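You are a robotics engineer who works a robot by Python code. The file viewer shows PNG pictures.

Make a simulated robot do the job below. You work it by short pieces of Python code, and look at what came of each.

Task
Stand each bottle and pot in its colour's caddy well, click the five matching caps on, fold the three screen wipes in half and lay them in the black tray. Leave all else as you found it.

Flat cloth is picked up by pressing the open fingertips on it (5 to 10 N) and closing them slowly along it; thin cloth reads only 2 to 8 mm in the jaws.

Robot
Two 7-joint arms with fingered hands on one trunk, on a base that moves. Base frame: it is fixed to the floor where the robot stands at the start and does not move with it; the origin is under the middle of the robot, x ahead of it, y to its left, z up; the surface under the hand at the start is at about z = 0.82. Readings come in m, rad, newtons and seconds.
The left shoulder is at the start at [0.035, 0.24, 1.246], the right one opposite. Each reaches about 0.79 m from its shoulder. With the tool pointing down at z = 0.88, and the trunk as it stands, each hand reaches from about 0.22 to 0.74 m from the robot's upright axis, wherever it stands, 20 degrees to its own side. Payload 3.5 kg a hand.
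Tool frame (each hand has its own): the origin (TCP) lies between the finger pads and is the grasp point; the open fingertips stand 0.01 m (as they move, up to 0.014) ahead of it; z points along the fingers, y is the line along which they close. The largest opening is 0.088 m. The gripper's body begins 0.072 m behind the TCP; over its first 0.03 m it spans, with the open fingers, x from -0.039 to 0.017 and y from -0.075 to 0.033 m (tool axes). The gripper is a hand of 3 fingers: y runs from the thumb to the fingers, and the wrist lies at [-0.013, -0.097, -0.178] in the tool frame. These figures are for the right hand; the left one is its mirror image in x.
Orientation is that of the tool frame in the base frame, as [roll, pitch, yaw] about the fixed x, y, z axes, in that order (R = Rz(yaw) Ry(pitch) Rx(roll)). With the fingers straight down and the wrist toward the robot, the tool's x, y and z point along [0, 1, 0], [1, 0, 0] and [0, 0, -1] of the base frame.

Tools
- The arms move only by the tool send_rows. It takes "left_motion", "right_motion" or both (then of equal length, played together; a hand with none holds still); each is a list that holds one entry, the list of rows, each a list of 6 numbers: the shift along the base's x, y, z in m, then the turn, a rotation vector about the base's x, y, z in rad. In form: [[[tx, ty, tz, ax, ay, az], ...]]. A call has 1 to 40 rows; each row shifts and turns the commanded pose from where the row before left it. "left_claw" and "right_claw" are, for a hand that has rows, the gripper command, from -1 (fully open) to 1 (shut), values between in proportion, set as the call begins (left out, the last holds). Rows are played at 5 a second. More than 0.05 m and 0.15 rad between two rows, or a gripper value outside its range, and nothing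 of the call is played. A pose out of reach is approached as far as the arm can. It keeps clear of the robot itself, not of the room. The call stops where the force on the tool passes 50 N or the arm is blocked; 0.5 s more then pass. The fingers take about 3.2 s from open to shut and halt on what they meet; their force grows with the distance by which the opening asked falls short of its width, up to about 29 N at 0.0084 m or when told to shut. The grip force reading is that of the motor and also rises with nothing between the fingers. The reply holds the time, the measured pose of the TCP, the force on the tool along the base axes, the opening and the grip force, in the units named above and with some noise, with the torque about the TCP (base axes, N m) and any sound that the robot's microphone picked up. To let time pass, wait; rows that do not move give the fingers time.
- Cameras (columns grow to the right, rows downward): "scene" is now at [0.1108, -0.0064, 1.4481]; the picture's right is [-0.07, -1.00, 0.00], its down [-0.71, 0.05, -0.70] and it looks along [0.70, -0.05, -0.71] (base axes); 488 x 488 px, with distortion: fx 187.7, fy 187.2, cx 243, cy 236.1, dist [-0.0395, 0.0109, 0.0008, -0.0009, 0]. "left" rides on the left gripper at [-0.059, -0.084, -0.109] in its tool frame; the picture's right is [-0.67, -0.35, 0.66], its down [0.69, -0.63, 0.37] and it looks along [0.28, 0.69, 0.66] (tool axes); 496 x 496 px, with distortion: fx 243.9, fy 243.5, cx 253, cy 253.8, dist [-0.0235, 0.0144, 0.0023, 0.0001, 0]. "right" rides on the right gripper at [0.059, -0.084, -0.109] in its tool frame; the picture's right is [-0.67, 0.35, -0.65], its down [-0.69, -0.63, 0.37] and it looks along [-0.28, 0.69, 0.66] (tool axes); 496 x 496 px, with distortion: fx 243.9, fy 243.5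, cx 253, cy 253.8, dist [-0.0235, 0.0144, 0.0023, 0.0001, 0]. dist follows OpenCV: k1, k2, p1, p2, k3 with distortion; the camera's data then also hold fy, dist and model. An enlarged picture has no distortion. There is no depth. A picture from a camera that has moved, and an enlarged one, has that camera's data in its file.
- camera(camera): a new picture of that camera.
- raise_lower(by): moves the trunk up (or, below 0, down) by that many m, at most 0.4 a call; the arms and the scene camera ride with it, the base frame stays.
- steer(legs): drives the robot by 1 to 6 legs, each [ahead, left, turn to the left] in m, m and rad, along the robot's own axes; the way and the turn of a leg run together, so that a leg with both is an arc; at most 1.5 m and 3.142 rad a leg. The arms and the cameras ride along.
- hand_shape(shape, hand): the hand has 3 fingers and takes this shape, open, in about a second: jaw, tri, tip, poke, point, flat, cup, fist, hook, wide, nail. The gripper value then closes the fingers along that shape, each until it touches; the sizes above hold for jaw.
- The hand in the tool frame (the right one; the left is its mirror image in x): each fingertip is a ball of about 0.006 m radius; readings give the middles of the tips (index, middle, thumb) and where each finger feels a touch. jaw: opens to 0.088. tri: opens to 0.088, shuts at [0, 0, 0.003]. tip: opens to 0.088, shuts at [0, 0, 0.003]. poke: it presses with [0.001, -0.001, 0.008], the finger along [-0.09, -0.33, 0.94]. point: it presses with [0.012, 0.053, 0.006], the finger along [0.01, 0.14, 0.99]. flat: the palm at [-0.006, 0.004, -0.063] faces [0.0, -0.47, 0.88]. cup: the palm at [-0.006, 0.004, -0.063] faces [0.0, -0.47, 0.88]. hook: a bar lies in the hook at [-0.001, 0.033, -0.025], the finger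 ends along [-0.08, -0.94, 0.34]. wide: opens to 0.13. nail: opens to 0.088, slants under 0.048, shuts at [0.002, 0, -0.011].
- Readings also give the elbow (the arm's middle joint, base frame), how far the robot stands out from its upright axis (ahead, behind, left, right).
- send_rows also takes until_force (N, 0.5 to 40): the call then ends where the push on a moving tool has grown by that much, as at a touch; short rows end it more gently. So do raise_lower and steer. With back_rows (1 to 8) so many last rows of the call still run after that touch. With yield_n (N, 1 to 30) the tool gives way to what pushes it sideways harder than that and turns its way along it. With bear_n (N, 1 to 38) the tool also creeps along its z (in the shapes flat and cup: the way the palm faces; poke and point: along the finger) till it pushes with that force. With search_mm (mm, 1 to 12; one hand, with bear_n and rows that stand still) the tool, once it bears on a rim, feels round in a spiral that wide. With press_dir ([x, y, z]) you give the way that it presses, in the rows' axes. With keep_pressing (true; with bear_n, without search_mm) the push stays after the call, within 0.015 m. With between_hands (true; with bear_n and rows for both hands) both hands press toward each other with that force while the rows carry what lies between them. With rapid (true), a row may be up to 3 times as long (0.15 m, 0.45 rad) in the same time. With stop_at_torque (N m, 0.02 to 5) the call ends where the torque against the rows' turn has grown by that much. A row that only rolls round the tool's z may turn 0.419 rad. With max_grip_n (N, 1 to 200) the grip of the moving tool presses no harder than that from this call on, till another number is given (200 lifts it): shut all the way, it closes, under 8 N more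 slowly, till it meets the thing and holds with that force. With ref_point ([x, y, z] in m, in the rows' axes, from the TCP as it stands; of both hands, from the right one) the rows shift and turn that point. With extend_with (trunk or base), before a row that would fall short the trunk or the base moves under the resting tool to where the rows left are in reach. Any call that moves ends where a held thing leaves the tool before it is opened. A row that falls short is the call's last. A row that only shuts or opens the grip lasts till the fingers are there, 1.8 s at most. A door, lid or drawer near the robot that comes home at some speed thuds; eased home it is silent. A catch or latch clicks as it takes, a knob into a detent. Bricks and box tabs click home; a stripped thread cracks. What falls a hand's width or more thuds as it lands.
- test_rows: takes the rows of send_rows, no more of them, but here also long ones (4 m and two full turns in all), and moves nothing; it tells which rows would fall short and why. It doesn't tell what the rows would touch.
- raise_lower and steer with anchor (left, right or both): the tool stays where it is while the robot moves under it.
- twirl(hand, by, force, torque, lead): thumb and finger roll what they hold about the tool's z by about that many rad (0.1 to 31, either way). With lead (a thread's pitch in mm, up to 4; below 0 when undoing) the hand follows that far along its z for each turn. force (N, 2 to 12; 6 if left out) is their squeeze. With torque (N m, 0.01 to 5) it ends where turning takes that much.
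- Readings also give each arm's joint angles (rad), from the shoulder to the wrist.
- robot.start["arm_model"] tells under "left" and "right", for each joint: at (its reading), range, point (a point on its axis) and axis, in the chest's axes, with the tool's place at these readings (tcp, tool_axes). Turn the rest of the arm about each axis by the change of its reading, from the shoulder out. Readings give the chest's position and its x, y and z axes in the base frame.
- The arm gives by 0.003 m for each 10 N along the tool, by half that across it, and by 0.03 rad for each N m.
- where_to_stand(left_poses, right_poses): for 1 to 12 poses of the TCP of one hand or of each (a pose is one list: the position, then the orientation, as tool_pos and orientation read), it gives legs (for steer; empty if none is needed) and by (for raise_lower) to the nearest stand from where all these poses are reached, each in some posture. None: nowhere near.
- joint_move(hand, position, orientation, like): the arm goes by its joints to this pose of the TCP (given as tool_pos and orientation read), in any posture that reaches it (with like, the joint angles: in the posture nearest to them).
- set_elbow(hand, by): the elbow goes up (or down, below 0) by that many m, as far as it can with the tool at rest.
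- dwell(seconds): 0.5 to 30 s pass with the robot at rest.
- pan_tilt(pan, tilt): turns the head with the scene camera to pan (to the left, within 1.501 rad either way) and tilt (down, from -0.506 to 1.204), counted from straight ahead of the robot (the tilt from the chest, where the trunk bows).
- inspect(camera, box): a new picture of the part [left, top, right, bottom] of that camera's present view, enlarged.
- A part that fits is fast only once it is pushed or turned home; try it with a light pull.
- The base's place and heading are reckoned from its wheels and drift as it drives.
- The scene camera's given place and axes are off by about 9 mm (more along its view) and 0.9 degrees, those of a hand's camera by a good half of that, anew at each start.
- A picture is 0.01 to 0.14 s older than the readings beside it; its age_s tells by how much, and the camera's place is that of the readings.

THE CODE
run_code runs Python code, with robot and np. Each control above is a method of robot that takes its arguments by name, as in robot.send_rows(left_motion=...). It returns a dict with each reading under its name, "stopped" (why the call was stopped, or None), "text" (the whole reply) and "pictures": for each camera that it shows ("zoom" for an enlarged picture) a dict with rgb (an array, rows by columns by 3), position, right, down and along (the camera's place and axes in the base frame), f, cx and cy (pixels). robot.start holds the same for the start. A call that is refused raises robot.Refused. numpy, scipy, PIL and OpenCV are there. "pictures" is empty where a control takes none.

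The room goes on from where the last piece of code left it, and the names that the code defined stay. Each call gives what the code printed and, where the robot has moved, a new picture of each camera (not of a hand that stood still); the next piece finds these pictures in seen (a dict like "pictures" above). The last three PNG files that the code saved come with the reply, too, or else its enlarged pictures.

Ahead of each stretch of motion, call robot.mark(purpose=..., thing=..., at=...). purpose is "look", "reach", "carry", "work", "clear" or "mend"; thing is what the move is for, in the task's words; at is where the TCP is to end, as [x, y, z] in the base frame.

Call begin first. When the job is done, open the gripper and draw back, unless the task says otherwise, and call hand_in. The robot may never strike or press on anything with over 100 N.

Request:
begin()

```text
The code runs in /workdir/runs/start0.
t: 0.0
left_tool_pos: [0.4844, 0.2179, 1.0199]
left_orientation: [-3.14, 0.0, 1.572]
left_wrist_force: [0.0, 0.0, 0.0]
left_ft_torque: [0.0, 0.0, 0.0]
left_opening: 0.0878
left_gripper_force: 0.0
left_shape: jaw
left_fingertips: [[-0.0046, 0.0493, 0.0016], [0.0087, 0.0501, 0.0027], [0.0002, -0.0493, 0.0005]]
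left_joint angles: [0.524, 0.002, 0.14, 2.054, 0.843, -2.36, 0.873]
left_elbow: [0.192, 0.229, 0.987]
right_tool_pos: [0.438, -0.1617, 1.0305]
right_orientation: [-3.14, 0.002, 1.571]
right_wrist_force: [0.0, 0.0, 0.0]
right_ft_torque: [0.0, 0.0, 0.0]
right_opening: 0.0876
right_gripper_force: 0.0
right_shape: jaw
right_fingertips: [[0.0051, 0.0492, 0.0018], [-0.009, 0.0496, 0.0031], [0.0, -0.0504, 0.0005]]
right_joint angles: [0.461, -0.145, -0.01, 2.217, 0.806, -2.555, 1.037]
right_elbow: [0.168, -0.184, 0.98]
trunk travel left (down, up): [-0.32, 0.135]
robot x, y, heading: [0.0, -0.0003, -0.001]
stands out: [0.55, 0.23, 0.3, 0.31]
chest position: [-0.0124, 0.0003, 1.2448]
chest axes: [[0.9987, 0.0, -0.0517], [0.0, 1.0, -0.0002], [0.0517, 0.0002, 0.9987]]
head pan, tilt: [-0.072, 0.74]
at 0 s; pictures: scene, right, left
```

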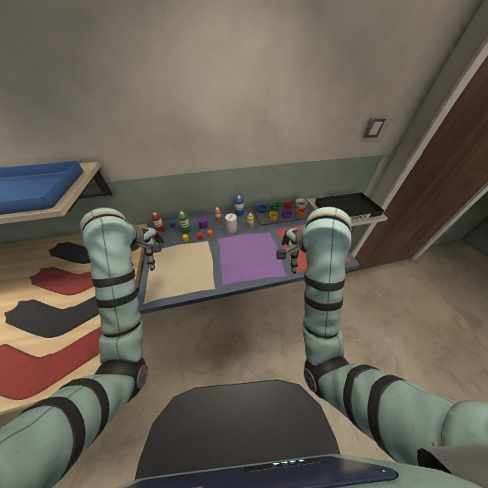

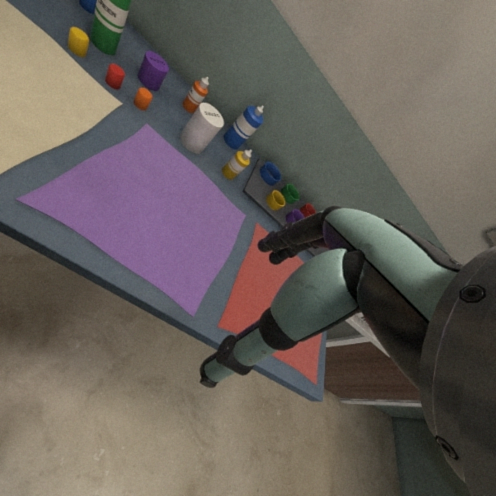

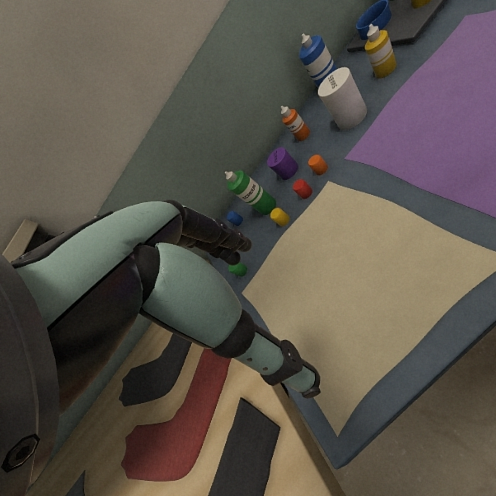

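```python
from PIL import Image
import os
print(robot.start.keys())
print({k:(v if k!='rgb' else v.shape) for k,v in robot.start['pictures']['scene'].items()})
def save(p,name): Image.fromarray(p['rgb']).save(name)
zs={}
for n,b in dict(a=[135,180,235,280],b=[205,170,315,280],c=[290,175,400,285]).items():
    r=robot.inspect(camera='scene',box=b); zs[n]=r['pictures']['zoom']; save(zs[n],f'z{n}.png'); print(r['text']); print({k:(v if k!='rgb' else v.shape) for k,v in zs[n].items()})
print(robot.start['arm_model'])
```

```text
dict_keys(['stopped', 'text', 't', 'left_tool_pos', 'left_orientation', 'left_wrist_force', 'left_ft_torque', 'left_opening', 'left_gripper_force', 'left_shape', 'left_fingertips', 'left_joint angles', 'left_elbow', 'right_tool_pos', 'right_orientation', 'right_wrist_force', 'right_ft_torque', 'right_opening', 'right_gripper_force', 'right_shape', 'right_fingertips', 'right_joint angles', 'right_elbow', 'trunk travel left (down, up)', 'robot x, y, heading', 'stands out', 'chest position', 'chest axes', 'head pan, tilt', 'pictures', 'arm_model'])
{'position': array([ 0.1108, -0.0064,  1.4481]), 'right': array([-0.0717, -0.9974,  0.0039]), 'down': array([-0.7094,  0.0482, -0.7031]), 'along': array([ 0.7011, -0.0532, -0.7111]), 'f': 187.7, 'cx': 243.0, 'cy': 236.1, 'fy': 187.2, 'dist': array([-0.0395,  0.0109,  0.0008, -0.0009,  0.    ]), 'model': 'radial', 'age_s': 0.085, 'rgb': (488, 488, 3)}
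4.80 times; it has an f, cx and cy of its own
{'position': array([ 0.1108, -0.0064,  1.4481]), 'right': array([-0.0717, -0.9974,  0.0039]), 'down': array([-0.7094,  0.0482, -0.7031]), 'along': array([ 0.7011, -0.0532, -0.7111]), 'f': 900.9, 'cx': 525.9, 'cy': 274.1, 'age_s': 0.085, 'rgb': (488, 488, 3)}
4.38 times; it has an f, cx and cy of its own
{'position': array([ 0.1108, -0.0064,  1.4481]), 'right': array([-0.0717, -0.9974,  0.0039]), 'down': array([-0.7094,  0.0482, -0.7031]), 'along': array([ 0.7011, -0.0532, -0.7111]), 'f': 822.1, 'cx': 168.1, 'cy': 293.5, 'age_s': 0.085, 'rgb': (488, 488, 3)}
4.26 times; it has an f, cx and cy of its own
{'position': array([ 0.1108, -0.0064,  1.4481]), 'right': array([-0.0717, -0.9974,  0.0039]), 'down': array([-0.7094,  0.0482, -0.7031]), 'along': array([ 0.7011, -0.0532, -0.7111]), 'f': 799.8, 'cx': -200.9, 'cy': 271.4, 'age_s': 0.085, 'rgb': (488, 488, 3)}
{'left': {'at': [0.52395, 0.00192, 0.14032, 2.0539, 0.84247, -2.36021, 0.87232], 'range': [[-1.15192, 2.96706], [-0.40143, 2.56563], [-2.56563, 2.56563], [0.03491, 2.51327], [-2.86234, 2.86234], [-2.86234, 2.86234], [-3.00197, 3.00197]], 'point': [[0.0374, 0.1727, 0.0011], [0.0473, 0.2393, 0.0037], [0.0907, 0.2361, -0.0755], [0.2172, 0.2283, -0.2463], [0.2919, 0.2281, -0.1861], [0.3995, 0.2299, -0.0242], [0.4348, 0.23, -0.0664]], 'axis': [[0.0006, -0.9553, -0.2957], [0.8648, -0.148, 0.4798], [-0.4801, 0.0358, 0.8765], [-0.0244, -0.9993, 0.0274], [-0.5535, -0.0093, -0.8328], [-0.8289, -0.5577, -0.0434], [-0.6428, -0.0011, 0.7661]], 'slides': [False, False, False, False, False, False, False], 'tcp': [0.5056, 0.2175, -0.1968], 'tool_axes': [[-0.0011, 1.0, 0.0005], [0.9986, 0.001, 0.0523], [0.0523, 0.0005, -0.9986]]}, 'right': {'at': [0.46112, -0.14521, -0.01065, 2.21622, 0.80634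, -2.55534, 1.03707], 'range': [[-1.15192, 2.96706], [-0.40143, 2.56563], [-2.56563, 2.56563], [0.03491, 2.51327], [-2.86234, 2.86234], [-2.86234, 2.86234], [-3.00197, 3.00197]], 'point': [[0.0374, -0.1733, 0.0011], [0.0462, -0.2401, 0.0031], [0.0827, -0.2245, -0.0781], [0.1935, -0.1839, -0.2552], [0.2613, -0.1766, -0.1877], [0.3528, -0.1748, -0.0162], [0.3881, -0.1748, -0.0583]], 'axis': [[-0.0006, -0.9554, 0.2953], [-0.8946, -0.1314, -0.427], [0.4035, 0.1728, -0.8985], [0.2014, -0.9747, -0.097], [0.4703, 0.0093, 0.8824], [0.8929, -0.44, 0.0955], [0.6421, -0.0001, -0.7666]], 'slides': [False, False, False, False, False, False, False], 'tcp': [0.4587, -0.1622, -0.1888], 'tool_axes': [[-0.0006, 1.0, -0.0006], [0.9987, 0.0007, 0.0515], [0.0515, -0.0006, -0.9987]]}}
at 0 s; pictures: za.png, zb.png, zc.png
```

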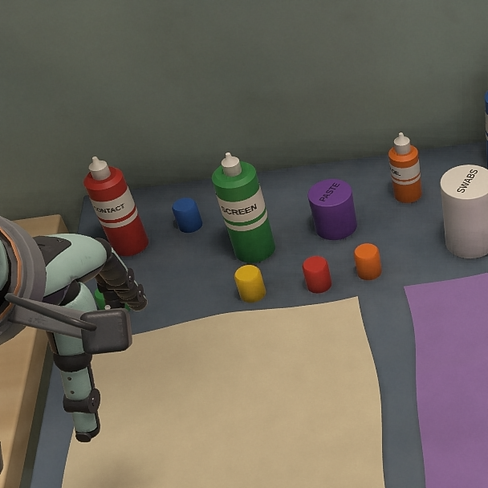

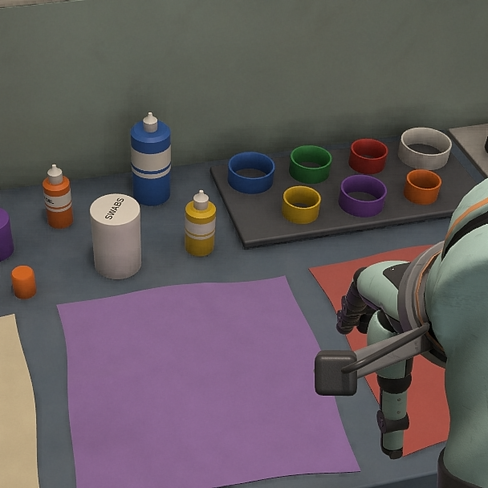

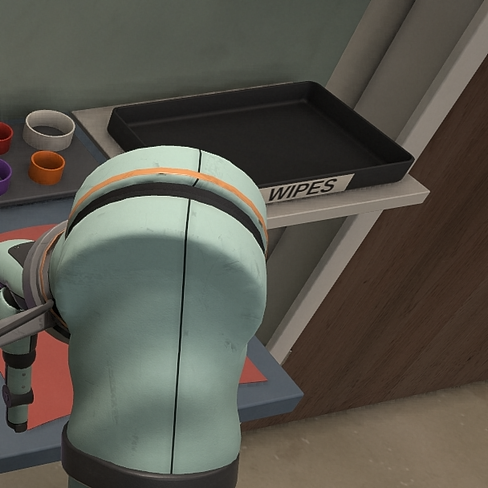

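```python
import cv2
from scipy.spatial.transform import Rotation as Rot
np.set_printoptions(precision=4,suppress=True,linewidth=160)
def ray(p,u,v):
    fy=p.get('fy',p['f'])
    if p.get('dist') is not None:
        K=np.array([[p['f'],0,p['cx']],[0,fy,p['cy']],[0,0,1]])
        x,y=cv2.undistortPoints(np.array([[[u,v]]],float),K,np.array(p['dist']))[0,0]
    else:
        x,y=(u-p['cx'])/p['f'],(v-p['cy'])/fy
    d=np.array(p['along'])+x*np.array(p['right'])+y*np.array(p['down'])
    return np.array(p['position']),d/np.linalg.norm(d)
def onz(p,u,v,z):
    o,d=ray(p,u,v); return o+d*(z-o[2])/d[2]
def proj(p,P):
    P=np.atleast_2d(P)-p['position']
    c=np.stack([P@p['right'],P@p['down'],P@p['along']],1)
    fy=p.get('fy',p['f'])
    K=np.array([[p['f'],0,p['cx']],[0,fy,p['cy']],[0,0,1]])
    d=np.array(p['dist']) if p.get('dist') is not None else np.zeros(5)
    return cv2.projectPoints(c,np.zeros(3),np.zeros(3),K,d)[0][:,0]
def tri(*obs):
    A=np.zeros((3,3));b=np.zeros(3);R=[]
    for p,u,v in obs:
        o,d=ray(p,u,v);M=np.eye(3)-np.outer(d,d);A+=M;b+=M@o;R.append((o,M))
    X=np.linalg.solve(A,b)
    return X,[round(float(np.linalg.norm(M@(X-o))),4) for o,M in R]
def zoom(cam,box,name=None,scale=2):
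    p=robot.inspect(camera=cam,box=[int(x) for x in box])['pictures']['zoom']
    if name:
        im=Image.fromarray(p['rgb']); im.resize((im.width*scale,im.height*scale),Image.LANCZOS).save(name+'.png')
    return p
S0=robot.start['pictures']
for k in ('left','right'): print({kk:(v if kk!='rgb' else v.shape) for kk,v in S0[k].items()})
zl=zoom('left',[210,0,430,220],'zl'); zr=zoom('right',[140,50,330,240],'zr'); zr2=zoom('right',[40,0,200,160],'zr2')
```

```text
{'position': array([0.4006, 0.159 , 1.1294]), 'right': array([-0.3479, -0.6709, -0.6548]), 'down': array([-0.6311,  0.6841, -0.3656]), 'along': array([ 0.6933,  0.286 , -0.6615]), 'f': 243.9, 'cx': 253.0, 'cy': 253.8, 'fy': 243.5, 'dist': array([-0.0235,  0.0144,  0.0023,  0.0001,  0.    ]), 'model': 'radial', 'age_s': 0.064, 'rgb': (496, 496, 3)}
{'position': array([ 0.3543, -0.103 ,  1.1388]), 'right': array([ 0.3509, -0.6683,  0.656 ]), 'down': array([-0.6292, -0.6871, -0.3633]), 'along': array([ 0.6935, -0.2852, -0.6615]), 'f': 243.9, 'cx': 253.0, 'cy': 253.8, 'fy': 243.5, 'dist': array([-0.0235,  0.0144,  0.0023,  0.0001,  0.    ]), 'model': 'radial', 'age_s': 0.074, 'rgb': (496, 496, 3)}
at 0 s; pictures: zl.png, zr.png, zr2.png
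```

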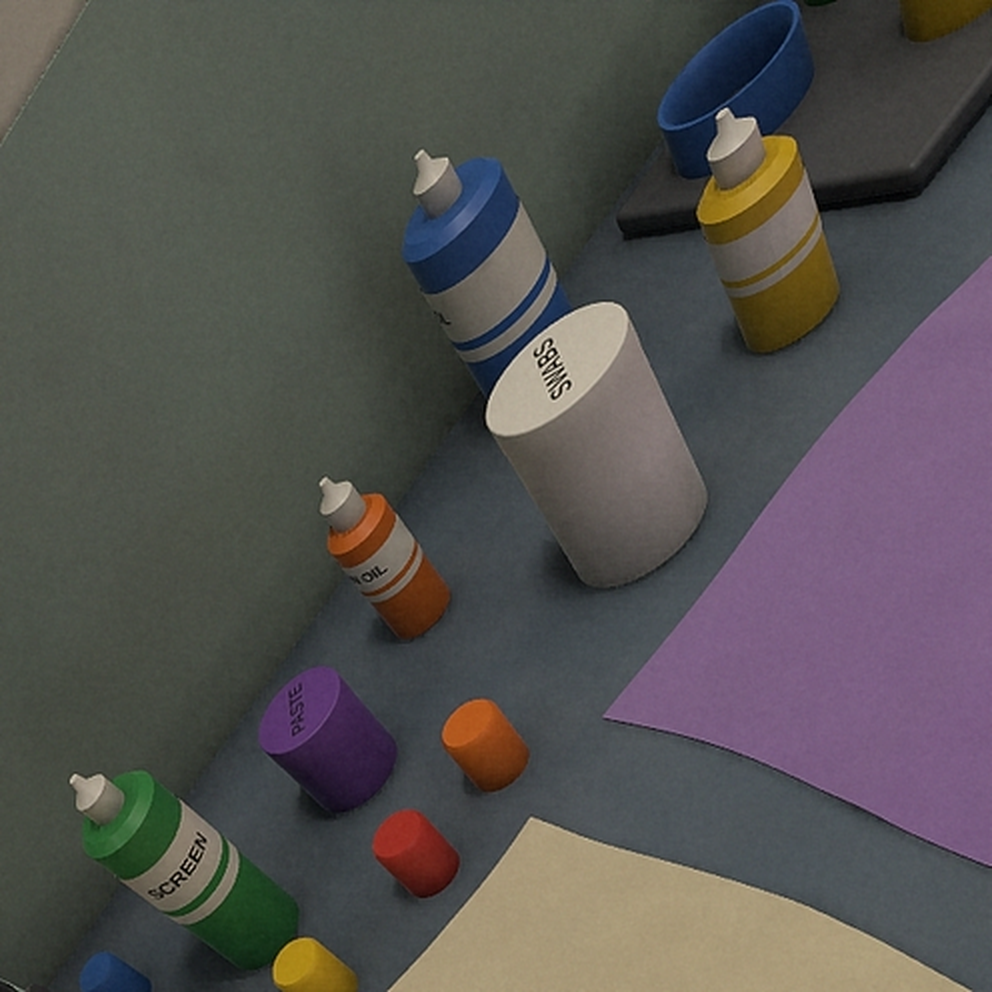

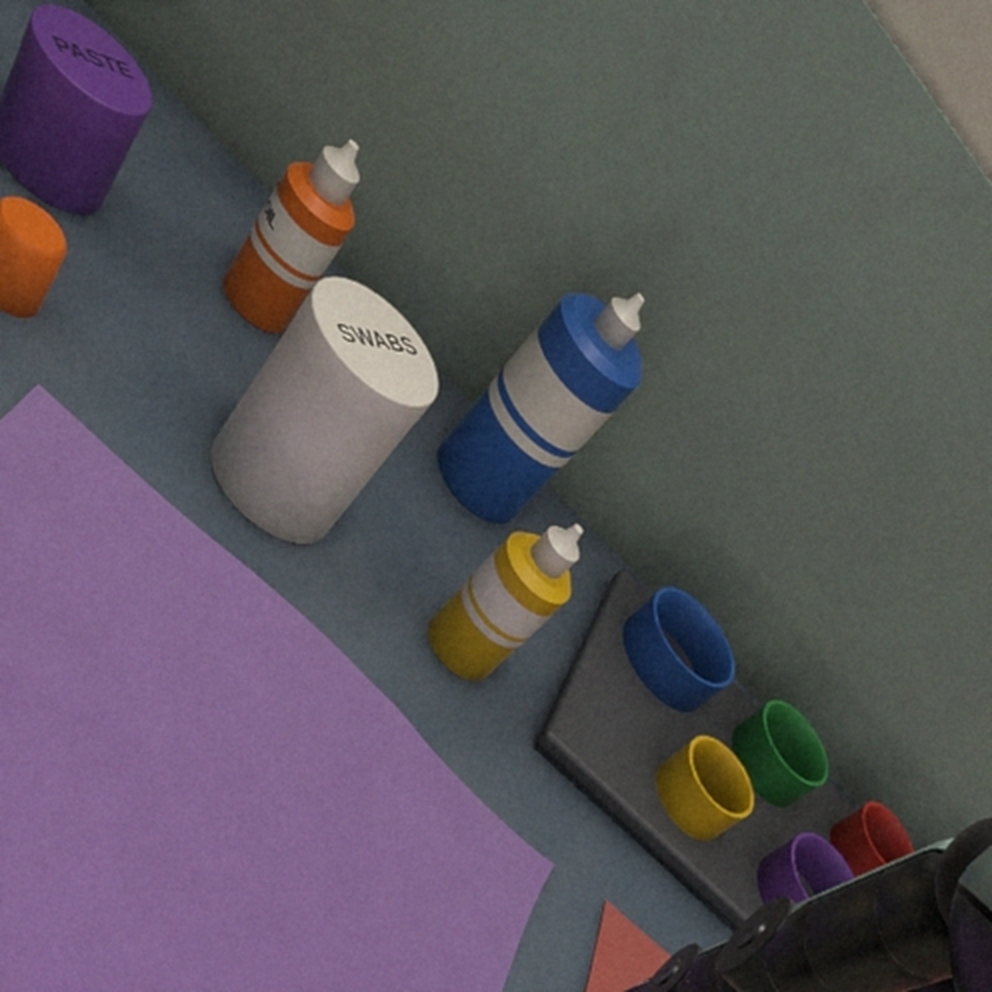

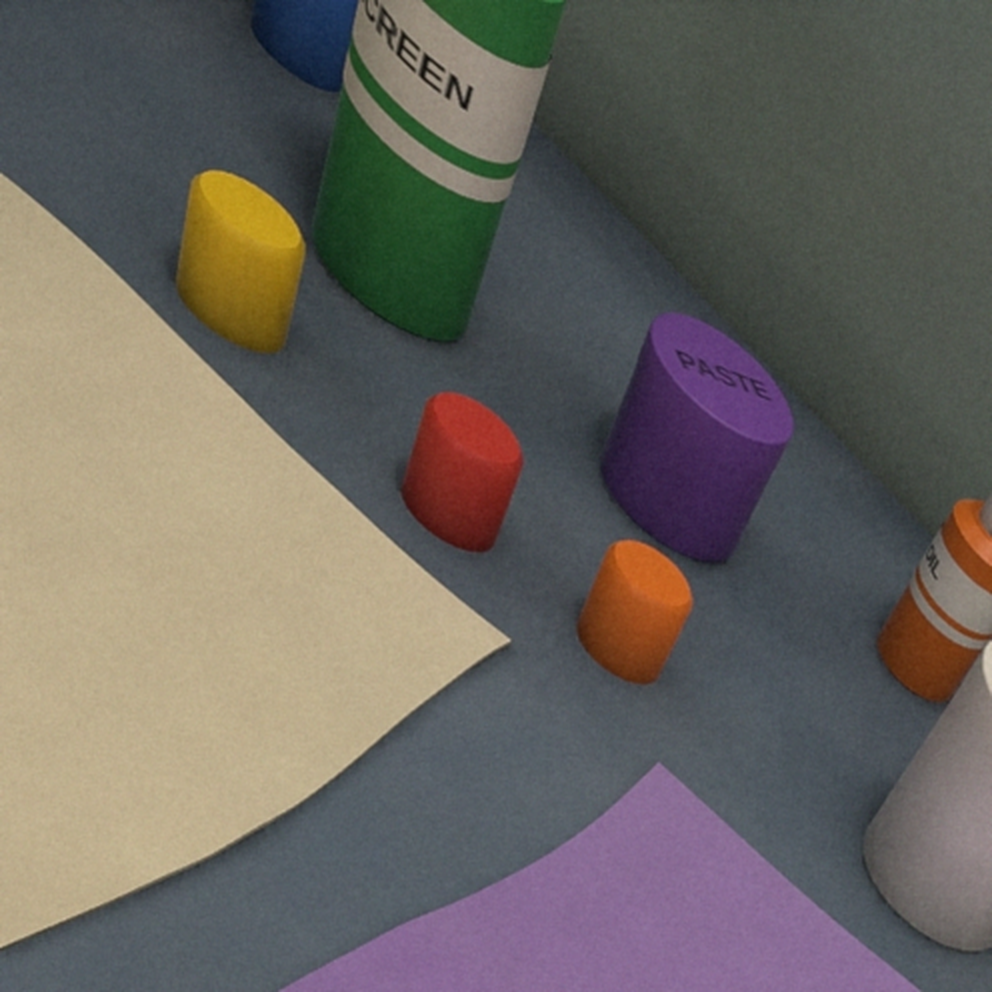

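```python
def h(p,u,v,s=2): return (p,(u+.5)/s-.5,(v+.5)/s-.5)
za,zb,zc=zs['a'],zs['b'],zs['c']
OBS={
'blue_tip':[h(zl,420,153),h(zr,641,297),(zb,150,114)],
'yellow_tip':[h(zl,723,113),h(zr,579,527),(zb,201,192)],
'orange_tip':[h(zl,324,481),h(zr,353,143),(zb,54,166),(za,401,134)],
'green_tip':[h(zl,76,778),(za,228,154)],
'pw_fl':[h(zl,604,717),h(zr,39,385),h(zr2,659,763),(zb,57,305),(za,405,287)],
'bw_fr':[h(zl,531,817),h(zr2,511,641),(za,358,297),(zb,16,315)],
'pw_fr':[h(zr,553,865),(zb,286,277)],
'rw_fl':[h(zr,606,900),(zb,309,268)],
'swabs_top':[h(zl,557,368),h(zr,375,342),(zb,115,209)],
'paste_top':[h(zl,300,710),h(zr,92,60),h(zr2,722,379),(za,330,194)],
'ocap':[h(zl,470,725),h(zr2,652,575),(za,367,253)],
'rcap':[h(zl,401,836),h(zr2,476,427),(za,316,266)],
'ycap':[h(zl,298,964),h(zr2,250,210),(za,248,275)],
'bwell':[h(zl,729,64),h(zr,694,638),(zb,251,165)],
'ywell':[h(zr,722,777),(zb,301,198)],
'gwell':[h(zr,795,745),(zb,311,157)],
}
for k,o in OBS.items(): print(k,*tri(*o))
sc=S0['scene']
for n,(u,v) in dict(shelf_nl=(141,308),shelf_nr=(358,265),bw_nl=(145,302),bw_nr=(214,288),pw_nl=(221,285),pw_nr=(286,276),base=(240,381)).items(): print(n,onz(sc,u,v,0.82))
p1=zoom('scene',[130,225,230,325],'a');p2=zoom('scene',[0,140,170,310],'b');p3=zoom('left',[200,170,330,300],'c')
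```

```text
blue_tip [ 0.9108 -0.0462  0.9301] [0.0028, 0.0017, 0.0021]
yellow_tip [ 0.8093 -0.0946  0.8967] [0.0029, 0.0011, 0.0027]
orange_tip [0.8675 0.0635 0.8949] [0.0029, 0.0029, 0.0023, 0.002]
green_tip [0.7735 0.2112 0.9468] [0.0013, 0.0013]
pw_fl [0.7313 0.0633 0.8137] [0.0031, 0.0026, 0.0025, 0.0042, 0.004]
bw_fr [0.72   0.1075 0.8137] [0.0041, 0.0038, 0.0039, 0.0038]
pw_fr [ 0.7129 -0.1748  0.8533] [0.0001, 0.0001]
rw_fl [ 0.7332 -0.2031  0.8449] [0.0009, 0.0009]
swabs_top [ 0.7886 -0.0028  0.8938] [0.0025, 0.0019, 0.0024]
paste_top [0.8254 0.1356 0.8575] [0.0028, 0.0014, 0.0014, 0.005]
ocap [0.7549 0.0975 0.8402] [0.0025, 0.0026, 0.0047]
rcap [0.7407 0.1452 0.8396] [0.0021, 0.0029, 0.005]
ycap [0.7359 0.2092 0.8367] [0.0025, 0.0028, 0.0053]
bwell [ 0.9132 -0.1667  0.8512] [0.0025, 0.0007, 0.0018]
ywell [ 0.8308 -0.2114  0.8616] [0.0002, 0.0002]
gwell [ 0.9187 -0.2403  0.8532] [0.0011, 0.0011]
shelf_nl [0.4064 0.3213 0.82  ]
shelf_nr [ 0.5293 -0.5178  0.82  ]
bw_nl [0.4278 0.3137 0.82  ]
bw_nr [0.4673 0.073  0.82  ]
pw_nl [0.4781 0.0473 0.82  ]
pw_nr [ 0.4997 -0.2052  0.82  ]
base [ 0.1817 -0.0062  0.82  ]
at 0 s; pictures: a.png, b.png, c.png
```

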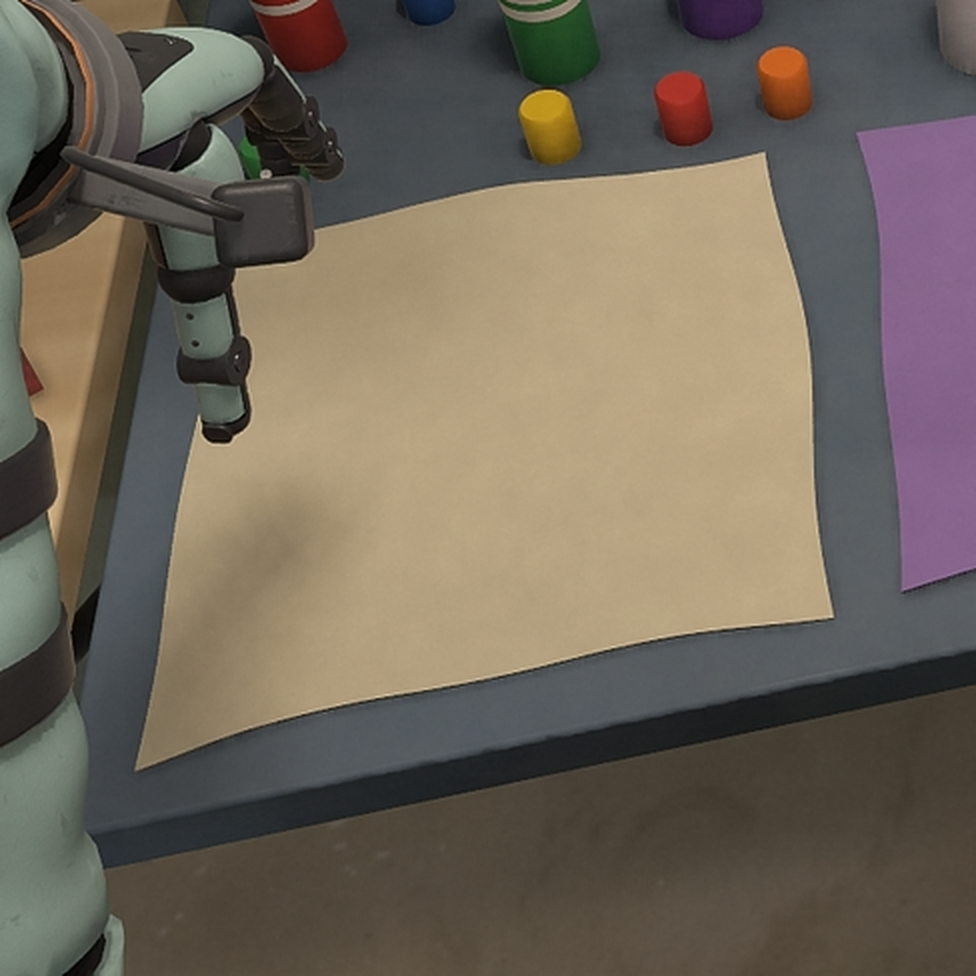

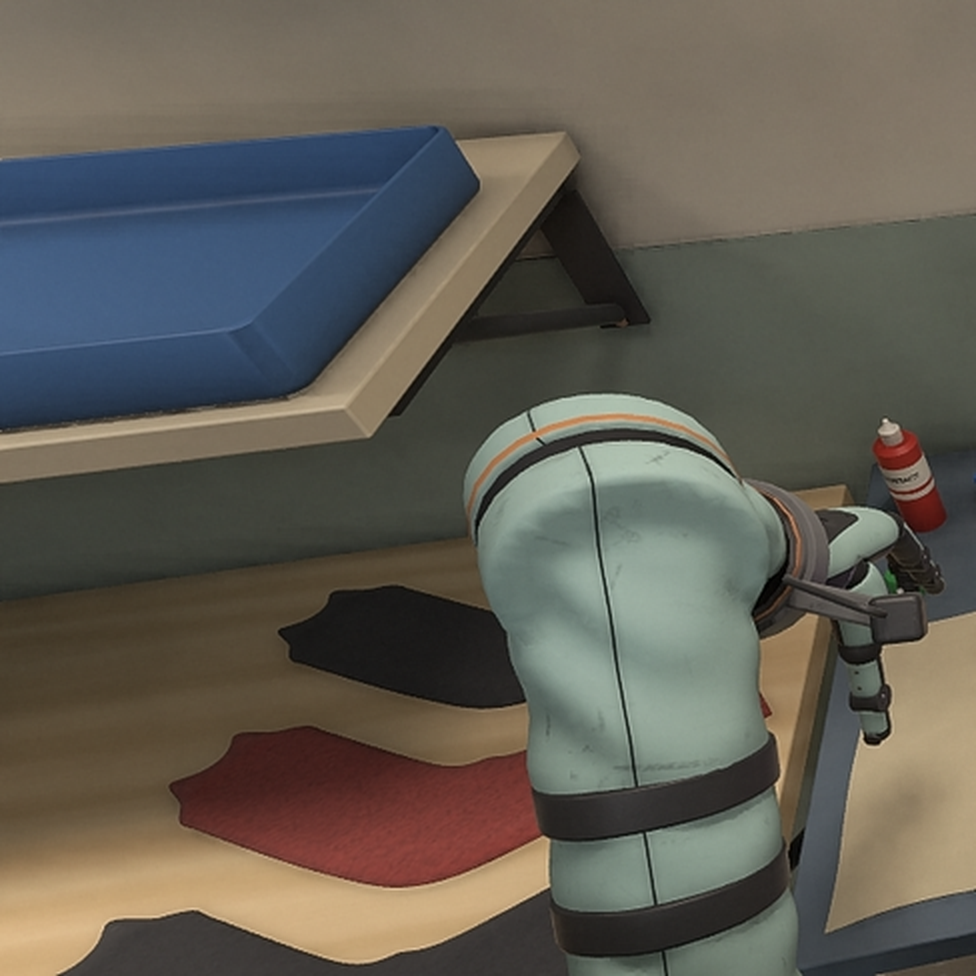

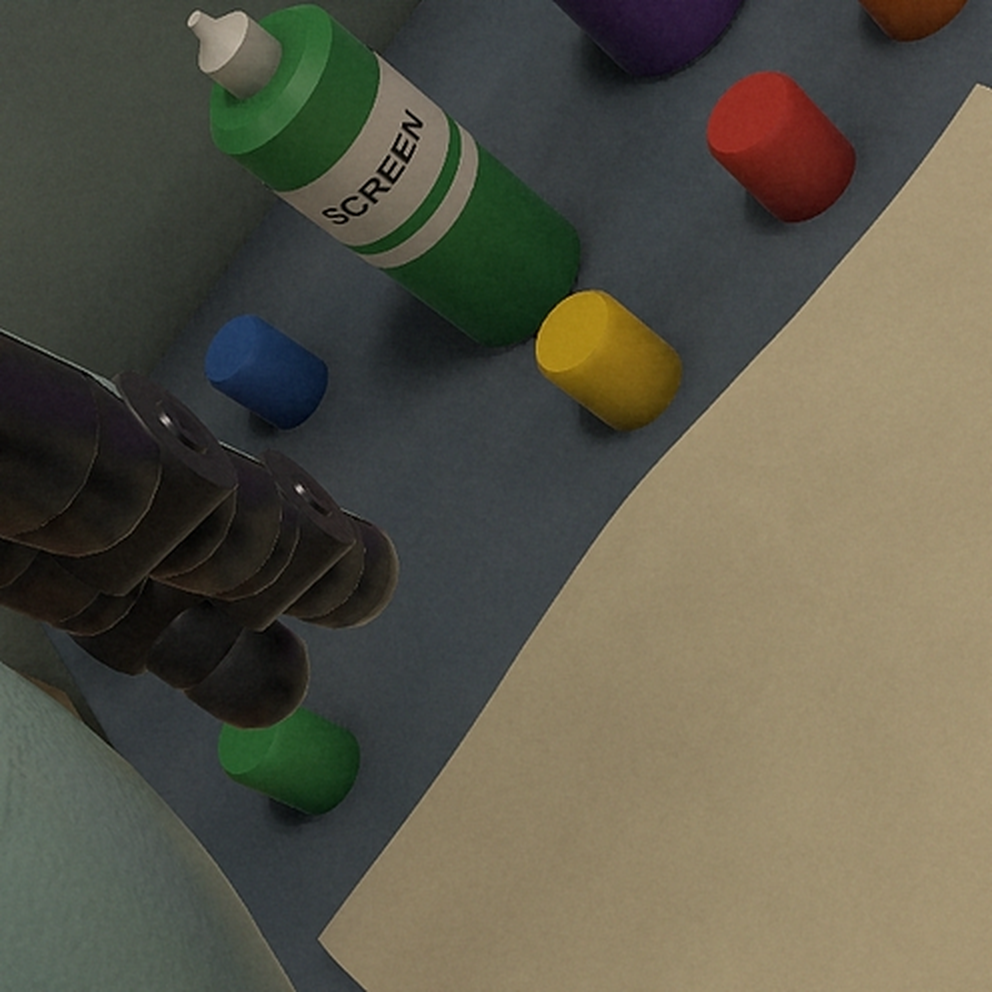

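```python
zw=zoom('scene',[245,180,327,262],'a'); zt=zoom('scene',[300,175,392,267],'b'); zbody=zoom('scene',[0,200,288,488],'c')
```

```text
at 0 s; pictures: a.png, b.png, c.png
```

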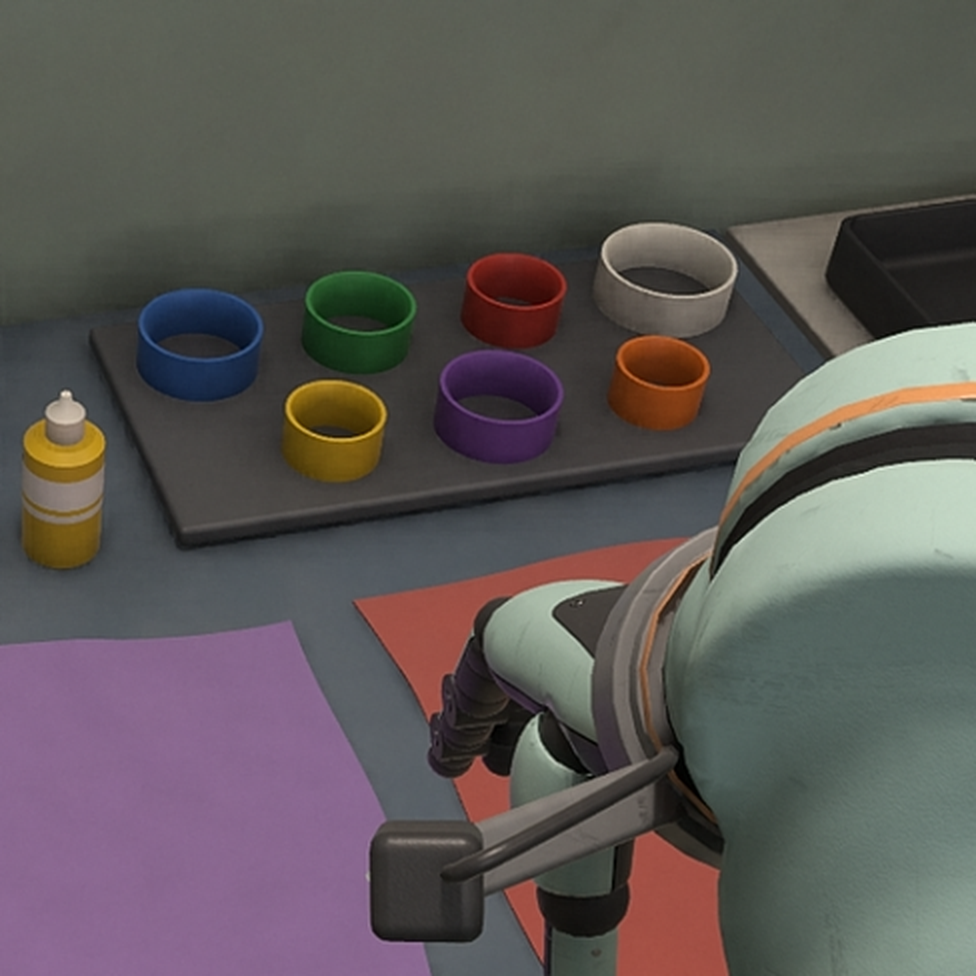

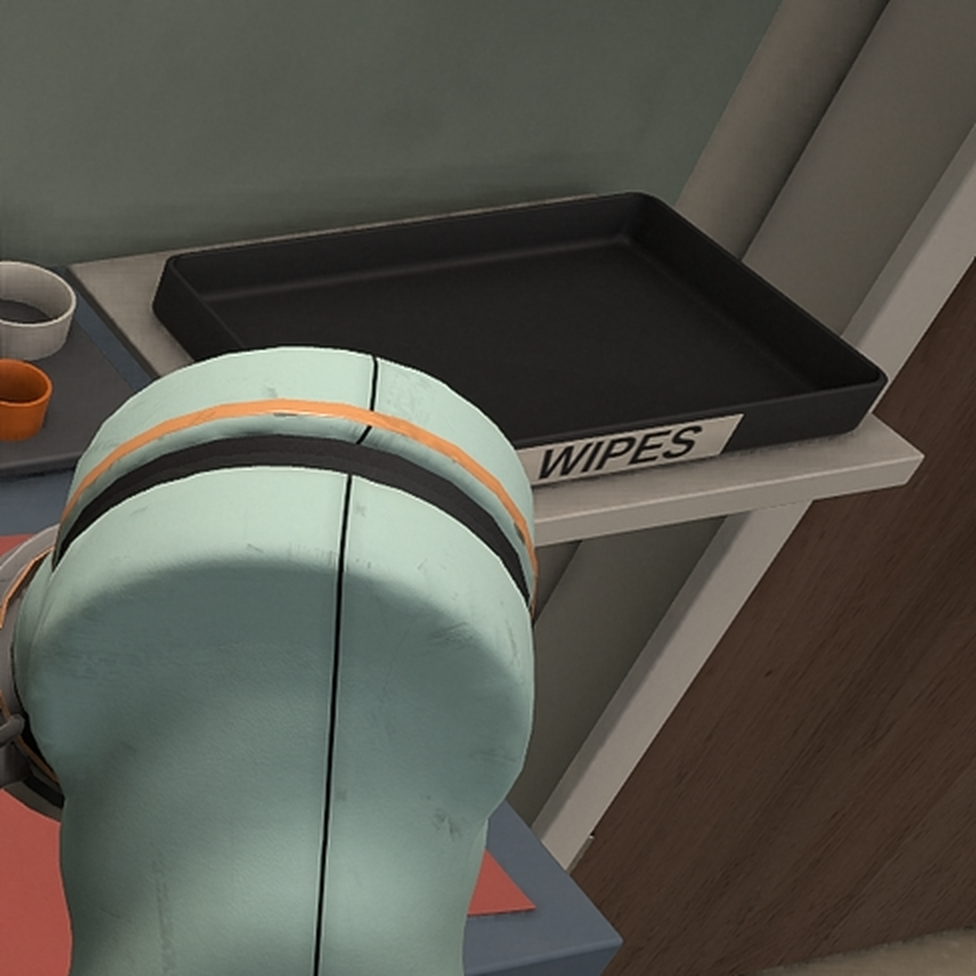

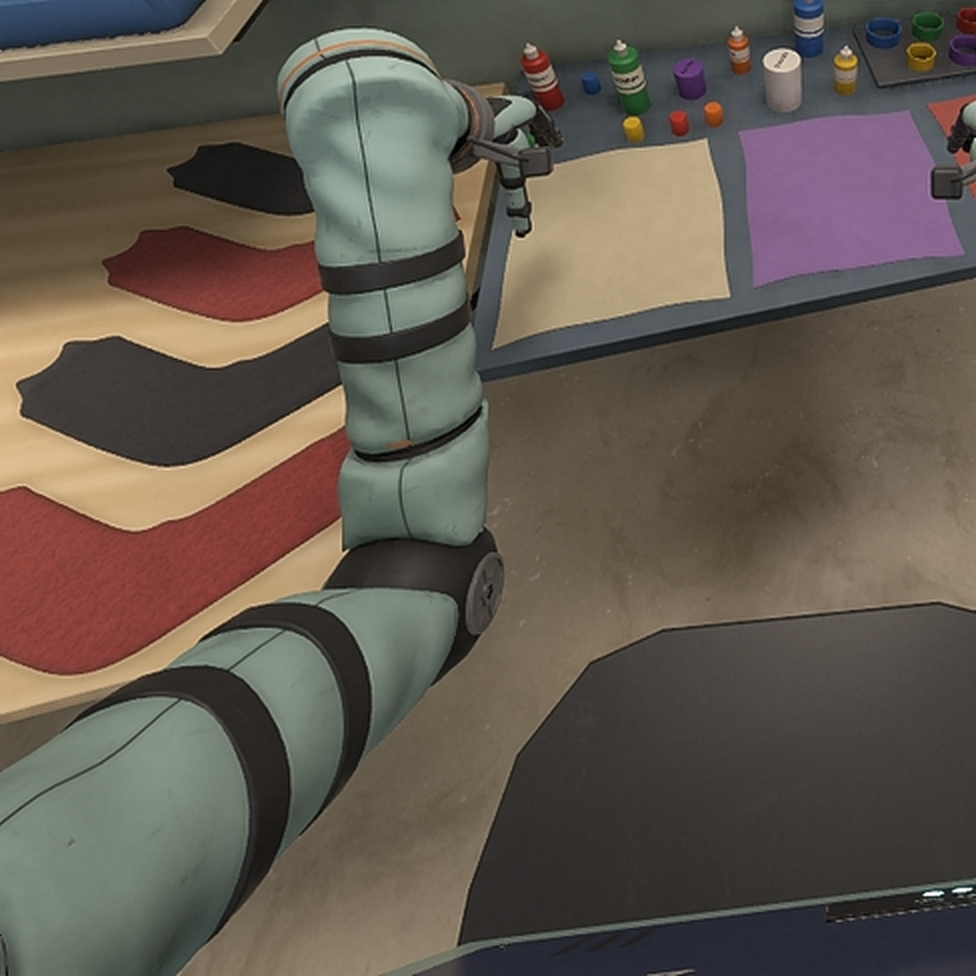

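```python
from scipy.optimize import least_squares
for p in [za,zb,zc,p1,p2,zw,zt,zbody,S0['scene']]: p['cam']='scene'; p['stand']=0
for p in [zl,p3,S0['left']]: p['cam']='left'; p['stand']=0
for p in [zr,zr2,S0['right']]: p['cam']='right'; p['stand']=0
OBS['green_tip'].append(h(p3,195,17)); OBS['rcap']+= [h(p3,749,113),h(p1,680,87)]; OBS['ycap']+=[h(p3,573,332),h(p1,546,105)]
OBS['ocap'].append(h(p1,783,62)); OBS['bw_fr']+=[h(p3,977,84),h(p1,765,153)]; OBS['pw_fl'].append(h(p1,857,133))
OBS['bcap']=[h(p3,236,348),(za,184,206)]
OBS['bwell'][2]=h(zw,201,323); OBS['ywell'][1]=h(zw,336,409); OBS['gwell'][1]=h(zw,360,302); OBS['yellow_tip'].append(h(zw,66,393))
OBS['pw_fr'].append(h(zw,290,621)); OBS['rw_fl'].append(h(zw,354,600))
OBS['bw_nl']=[h(p1,135,771),(S0['left'],337,437)]
OBS['bw_nr']=[h(p1,833,617)]
OBS['pw_nl']=[h(p1,903,591),(S0['right'],17,200)]
OBS['pw_nr']=[(zb,359,470),(S0['right'],195,317)]
OBS['rw_nl']=[(S0['right'],218,327),(zb,403,457)]
OBS['rw_nr']=[h(zt,535,909),(S0['right'],317,386)]
OBS['bw_fl']=[h(p3,318,939)]
OBS['shelf_nr']=[h(zt,623,941),(S0['right'],324,396)]
OBS['cad_nl']=[h(zw,178,537),h(zr,538,740),h(zl,921,186)]
OBS['cad_fl']=[h(zw,91,333),h(zr,620,572),h(zl,617,221)]
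OBS['rwell']=[h(zw,515,283)];OBS['wwell']=[h(zw,668,259)];OBS['pwell']=[h(zw,502,385)];OBS['owell']=[h(zw,663,362)]
GROUP={'table':['pw_fl','bw_fr','pw_fr','rw_fl','bw_nl','bw_nr','pw_nl','pw_nr','rw_nl','rw_nr','bw_fl','shelf_nr'],'cap':['ocap','rcap','ycap','bcap'],'well':['bwell','ywell','gwell','rwell','wwell','pwell','owell'],'cad':['cad_nl','cad_fl']}
CAMS=['scene','left','right']
def corr(p,ce,st=None):
    e=ce[p['cam']]; A=np.stack([p['right'],p['down'],p['along']],1)
    U,_,Vt=np.linalg.svd(A); A=U@Vt
    A2=A@Rot.from_rotvec(e[3:]).as_matrix(); pos=p['position']+A@e[:3]
    q=dict(p); q.update(position=pos,right=A2[:,0],down=A2[:,1],along=A2[:,2]); return q
def BA(OBS,GROUP,zprior=(0.82,0.005)):
    names=list(OBS); gs=list(GROUP)
    X0=[tri(*OBS[n])[0] if len({o[0]['cam'] for o in OBS[n]})>1 else onz(*OBS[n][0],0.83) for n in names]
    x0=np.r_[np.zeros(18),np.ravel(X0),[0.83]*len(gs)]
    rays={n:[ray(*o)[1] for o in OBS[n]] for n in names}
    def f(x):
        ce={c:x[6*i:6*i+6] for i,c in enumerate(CAMS)}; X=dict(zip(names,x[18:18+3*len(names)].reshape(-1,3))); gz=dict(zip(gs,x[-len(gs):]))
        r=[ce['scene'][:3]/0.006,ce['scene'][3:]/0.01,ce['left'][:3]/0.003,ce['left'][3:]/0.006,ce['right'][:3]/0.003,ce['right'][3:]/0.006]
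        cache={}
        for n in names:
            for p,u,v in OBS[n]:
                if id(p) not in cache: cache[id(p)]=corr(p,ce)
                r.append((proj(cache[id(p)],X[n])[0]-[u,v])/1.0)
        for g in gs: r.append(np.array([X[n][2]-gz[g] for n in GROUP[g]])/0.001)
        r.append([(gz['table']-zprior[0])/zprior[1]])
        return np.concatenate(r)
    s=least_squares(f,x0,loss='soft_l1',x_scale=0.01); x=s.x
    return {c:x[6*i:6*i+6] for i,c in enumerate(CAMS)},dict(zip(names,x[18:18+3*len(names)].reshape(-1,3))),s
CE,X,s=BA(OBS,GROUP)
print(CE,np.sqrt(np.mean(s.fun**2)))
cs=lambda p:corr(p,CE)
zt_=X['pw_fl'][2]
e1=onz(cs(p1),*h(p1,90,834)[1:],zt_); e2=X['shelf_nr']; d=e1-e2; TH=np.arctan2(-d[0],d[1]); print('theta',TH)
Rs=Rot.from_euler('z',TH).as_matrix()
uv=lambda P:Rs.T@P
xy=lambda P:Rs@np.array(P,float)
for n in X: print(n,X[n],uv(X[n]),[np.round(proj(cs(p),X[n])[0]-[u,v],1).tolist() for p,u,v in OBS[n]])
print('wall',[uv(onz(cs(p),u,v,zt_)) for p,u,v in [h(zw,0,325),h(zw,600,232),(za,85,195),(za,380,152),h(zr,620,552)]])
```

```text
{'scene': array([ 0.005 , -0.0008,  0.0075,  0.0062, -0.0036, -0.0028]), 'left': array([-0.0003, -0.0001,  0.0009, -0.0015, -0.0005, -0.0007]), 'right': array([ 0.0004, -0.0002, -0.0076, -0.0031,  0.004 ,  0.0001])} 0.6535612608401787
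theta 0.16215754620861914
blue_tip [ 0.9191 -0.0469  0.9295] [ 0.8995 -0.1947  0.9295] [[0.2, -0.1], [-0.4, 0.1], [-0.1, -0.8]]
yellow_tip [ 0.8175 -0.0963  0.8952] [ 0.7913 -0.227   0.8952] [[0.1, -0.0], [0.3, 0.3], [-0.2, -1.1], [-0.4, 0.5]]
orange_tip [0.8742 0.0633 0.8945] [ 0.873  -0.0787  0.8945] [[0.2, -0.1], [-0.1, 0.2], [-0.2, -0.3], [-0.3, 0.0]]
green_tip [0.7974 0.2149 0.9346] [0.8217 0.0834 0.9346] [[-0.8, -0.0], [0.4, 0.3], [0.1, 0.1]]
pw_fl [0.7331 0.063  0.8159] [ 0.7336 -0.0562  0.8159] [[0.2, 0.0], [-0.1, -0.2], [0.1, -0.0], [0.1, -0.0], [-0.8, -0.3], [0.6, 0.2]]
bw_fr [0.7229 0.1068 0.816 ] [ 0.7306 -0.0113  0.816 ] [[0.3, 0.3], [0.2, -0.3], [0.1, -0.6], [-1.0, -1.2], [0.6, 0.4], [0.6, -0.1]]
pw_fr [ 0.7617 -0.1865  0.8161] [ 0.7216 -0.307   0.8161] [[0.2, 0.5], [-1.2, -1.0], [0.1, 0.5]]
rw_fl [ 0.7729 -0.2151  0.8161] [ 0.7281 -0.337   0.8161] [[0.6, 0.3], [-0.5, -0.0], [-0.2, 0.2]]
swabs_top [ 0.7933 -0.0031  0.8935] [ 0.7824 -0.1312  0.8935] [[0.2, 0.3], [1.1, -0.4], [-0.1, 0.8]]
paste_top [0.826  0.1357 0.8599] [0.837  0.0006 0.8599] [[0.2, 0.1], [-0.2, 0.1], [-0.0, -0.1], [0.2, -0.5]]
ocap [0.7574 0.0976 0.8416] [ 0.7632 -0.026   0.8416] [[-0.1, -0.4], [-0.2, 0.2], [-0.4, -1.1], [0.1, 1.0]]
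rcap [0.7426 0.1454 0.842 ] [0.7564 0.0236 0.842 ] [[-1.4, -0.8], [-0.1, 0.4], [-0.8, -1.6], [0.4, 0.3], [0.3, 1.0]]
ycap [0.735  0.2079 0.8414] [0.7589 0.0865 0.8414] [[-1.2, -1.0], [-0.2, 0.0], [-0.3, -1.6], [0.6, 0.1], [0.0, 1.0]]
bwell [ 0.925  -0.1701  0.8479] [ 0.8854 -0.3172  0.8479] [[-0.5, 0.0], [0.3, 0.0], [0.2, 0.7]]
ywell [ 0.8602 -0.2199  0.8477] [ 0.8135 -0.3559  0.8477] [[0.2, -0.1], [-0.0, 0.2]]
gwell [ 0.9375 -0.2456  0.8476] [ 0.8856 -0.3938  0.8476] [[0.1, -0.7], [0.4, 0.3]]
bcap [0.837  0.2864 0.8417] [0.8723 0.1475 0.8417] [[-0.3, 0.2], [0.7, 0.2]]
bw_nl [0.4274 0.3132 0.8163] [0.4723 0.2401 0.8163] [[0.2, 0.6], [-0.6, -0.3]]
bw_nr [0.473  0.0653 0.8161] [ 0.4773 -0.0119  0.8161] [[-0.0, 0.0]]
pw_nl [0.4824 0.0383 0.816 ] [ 0.4823 -0.0401  0.816 ] [[0.3, 0.0], [-0.1, -0.4]]
pw_nr [ 0.5101 -0.2111  0.8161] [ 0.4694 -0.2906  0.8161] [[0.5, 0.0], [-0.6, -0.6]]
rw_nl [ 0.5212 -0.2534  0.8161] [ 0.4734 -0.3342  0.8161] [[0.0, 0.2], [-0.1, -0.1]]
rw_nr [ 0.5623 -0.5029  0.8162] [ 0.4737 -0.5871  0.8162] [[0.2, 0.2], [-0.1, -0.9]]
bw_fl [0.6768 0.3539 0.8161] [0.725  0.24   0.8161] [[0.0, 0.0]]
shelf_nr [ 0.5453 -0.5309  0.816 ] [ 0.4524 -0.612   0.816 ] [[-0.2, -0.5], [-0.3, 5.3]]
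cad_nl [ 0.8082 -0.1466  0.8202] [ 0.7739 -0.2752  0.8202] [[0.9, 3.3], [-0.5, -0.5], [-1.1, -0.9]]
cad_fl [ 0.9597 -0.1244  0.8207] [ 0.927  -0.2777  0.8207] [[-0.0, -0.8], [-0.3, 0.3], [0.3, 0.3]]
rwell [ 0.9482 -0.3201  0.8477] [ 0.8841 -0.469   0.8477] [[-0.0, 0.0]]
wwell [ 0.9629 -0.3968  0.8477] [ 0.8862 -0.547   0.8477] [[-0.0, 0.0]]
pwell [ 0.8726 -0.296   0.8477] [ 0.8134 -0.433   0.8477] [[-0.0, 0.0]]
owell [ 0.8845 -0.3715  0.8477] [ 0.8129 -0.5095  0.8477] [[-0.0, 0.0]]
wall [array([ 0.9479, -0.2386,  0.8159]), array([ 0.9569, -0.5517,  0.8159]), array([0.9479, 0.2603, 0.8159]), array([ 0.9529, -0.0581,  0.8159]), array([ 0.9517, -0.275 ,  0.8159])]
at 0 s; pictures: none, as the robot has not moved
```

```python
def onu(p,u,v,U):
    o,d=ray(p,u,v); o=uv(o); d=uv(d); return o+d*(U-o[0])/d[0]
def W(p,u,v,z,s=2): return uv(onz(cs(p),*h(p,u,v,s)[1:],z))
print('tray shelf bl',onu(cs(zw),*h(zw,727,229)[1:],0.95))
print('sock table br',onu(cs(p2),*h(p2,846,485)[1:],0.95))
print('upper shelf br',onu(cs(p2),*h(p2,565,132)[1:],0.95))
z=onu(cs(zw),*h(zw,727,229)[1:],0.95)[2]
print('tray shelf nr',W(zt,923,458,z),'left edge',W(zw,830,358,z),'front',W(zt,540,520,z))
for zz in (z+0.02,z+0.03): print('tray rim',[W(zt,u,v,zz) for u,v in [(168,254),(643,190),(890,381),(520,447)]])
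print('tray foot',W(zt,152,308,z),W(zt,862,433,z))
z=onu(cs(p2),*h(p2,846,485)[1:],0.95)[2]
print('sock table',W(p2,790,800,z),W(zbody,0,720,z),W(zbody,85,705,z),W(zbody,340,550,z))
z=onu(cs(p2),*h(p2,565,132)[1:],0.95)[2]
print('upper nr',W(p2,348,408,z))
# diameters
def dia(p,u1,v1,u2,v2,z,s=2): return np.linalg.norm(W(p,u1,v1,z,s)-W(p,u2,v2,z,s))
for n,a in dict(b=(138,325,264,322),g=(304,303,417,300),r=(464,284,567,282),w=(598,258,739,260),y=(284,410,387,408),p=(439,386,565,385),o=(615,362,712,362)).items(): print('well',n,dia(zw,*a,0.8477))
print('yellow',dia(zw,22,443,106,443,0.87))
print('blue',dia(zb,131,134,171,134,0.905,1),'swabs',dia(zb,90,209,140,209,0.8935,1),'orange',dia(za,388,156,419,156,0.87,1),'green',dia(za,211,180,256,176,0.91,1),'red',dia(za,85,184,124,180,0.9,1),'paste',dia(za,308,195,353,193,0.86,1),'cap',dia(p1,519,107,573,104,0.8415))
print('red tip cand',[W(za,95,158,zz,1) for zz in (0.92,0.93,0.94)],'red base',W(za,128,240,0.816,1))
print('gcap',W(p3,262,752,0.8417))
```

```text
tray shelf bl [ 0.95   -0.6188  0.8123]
sock table br [0.95   0.2937 0.7935]
upper shelf br [0.95   0.3635 1.1376]
tray shelf nr [ 0.6882 -0.9726  0.8123] left edge [ 0.8398 -0.6165  0.8123] front [ 0.6898 -0.7466  0.8123]
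tray rim [array([ 0.9221, -0.6622,  0.8323]), array([ 0.921 , -0.9735,  0.8323]), array([ 0.7281, -0.9751,  0.8323]), array([ 0.7232, -0.7495,  0.8323])]
tray rim [array([ 0.9089, -0.6519,  0.8423]), array([ 0.9078, -0.9581,  0.8423]), array([ 0.718 , -0.9597,  0.8423]), array([ 0.7132, -0.7378,  0.8423])]
tray foot [ 0.9006 -0.6466  0.8123] [ 0.713  -0.9571  0.8123]
sock table [0.5968 0.2888 0.7935] [0.2629 0.5714 0.7935] [0.2579 0.5139 0.7935] [0.3227 0.3548 0.7935]
upper nr [0.6205 0.3647 1.1376]
well b 0.057468563424625196
well g 0.05235320701483857
well r 0.04823211928474448
well w 0.06618588919807038
well y 0.044951151087054955
well p 0.05560500603617279
well o 0.043274627034026854
yellow 0.03448840032759597
blue 0.045989101060296605 swabs 0.05271346550993459 orange 0.03208721601448455 green 0.041155142286806244 red 0.035455660795373836 paste 0.04480195971609235 cap 0.02520490710486275
red tip cand [array([0.8641, 0.2089, 0.92  ]), array([0.8498, 0.2043, 0.93  ]), array([0.8354, 0.1997, 0.94  ])] red base [0.8631 0.2098 0.816 ]
gcap [0.755  0.2128 0.8417]
at 0 s; pictures: none, as the robot has not moved
```

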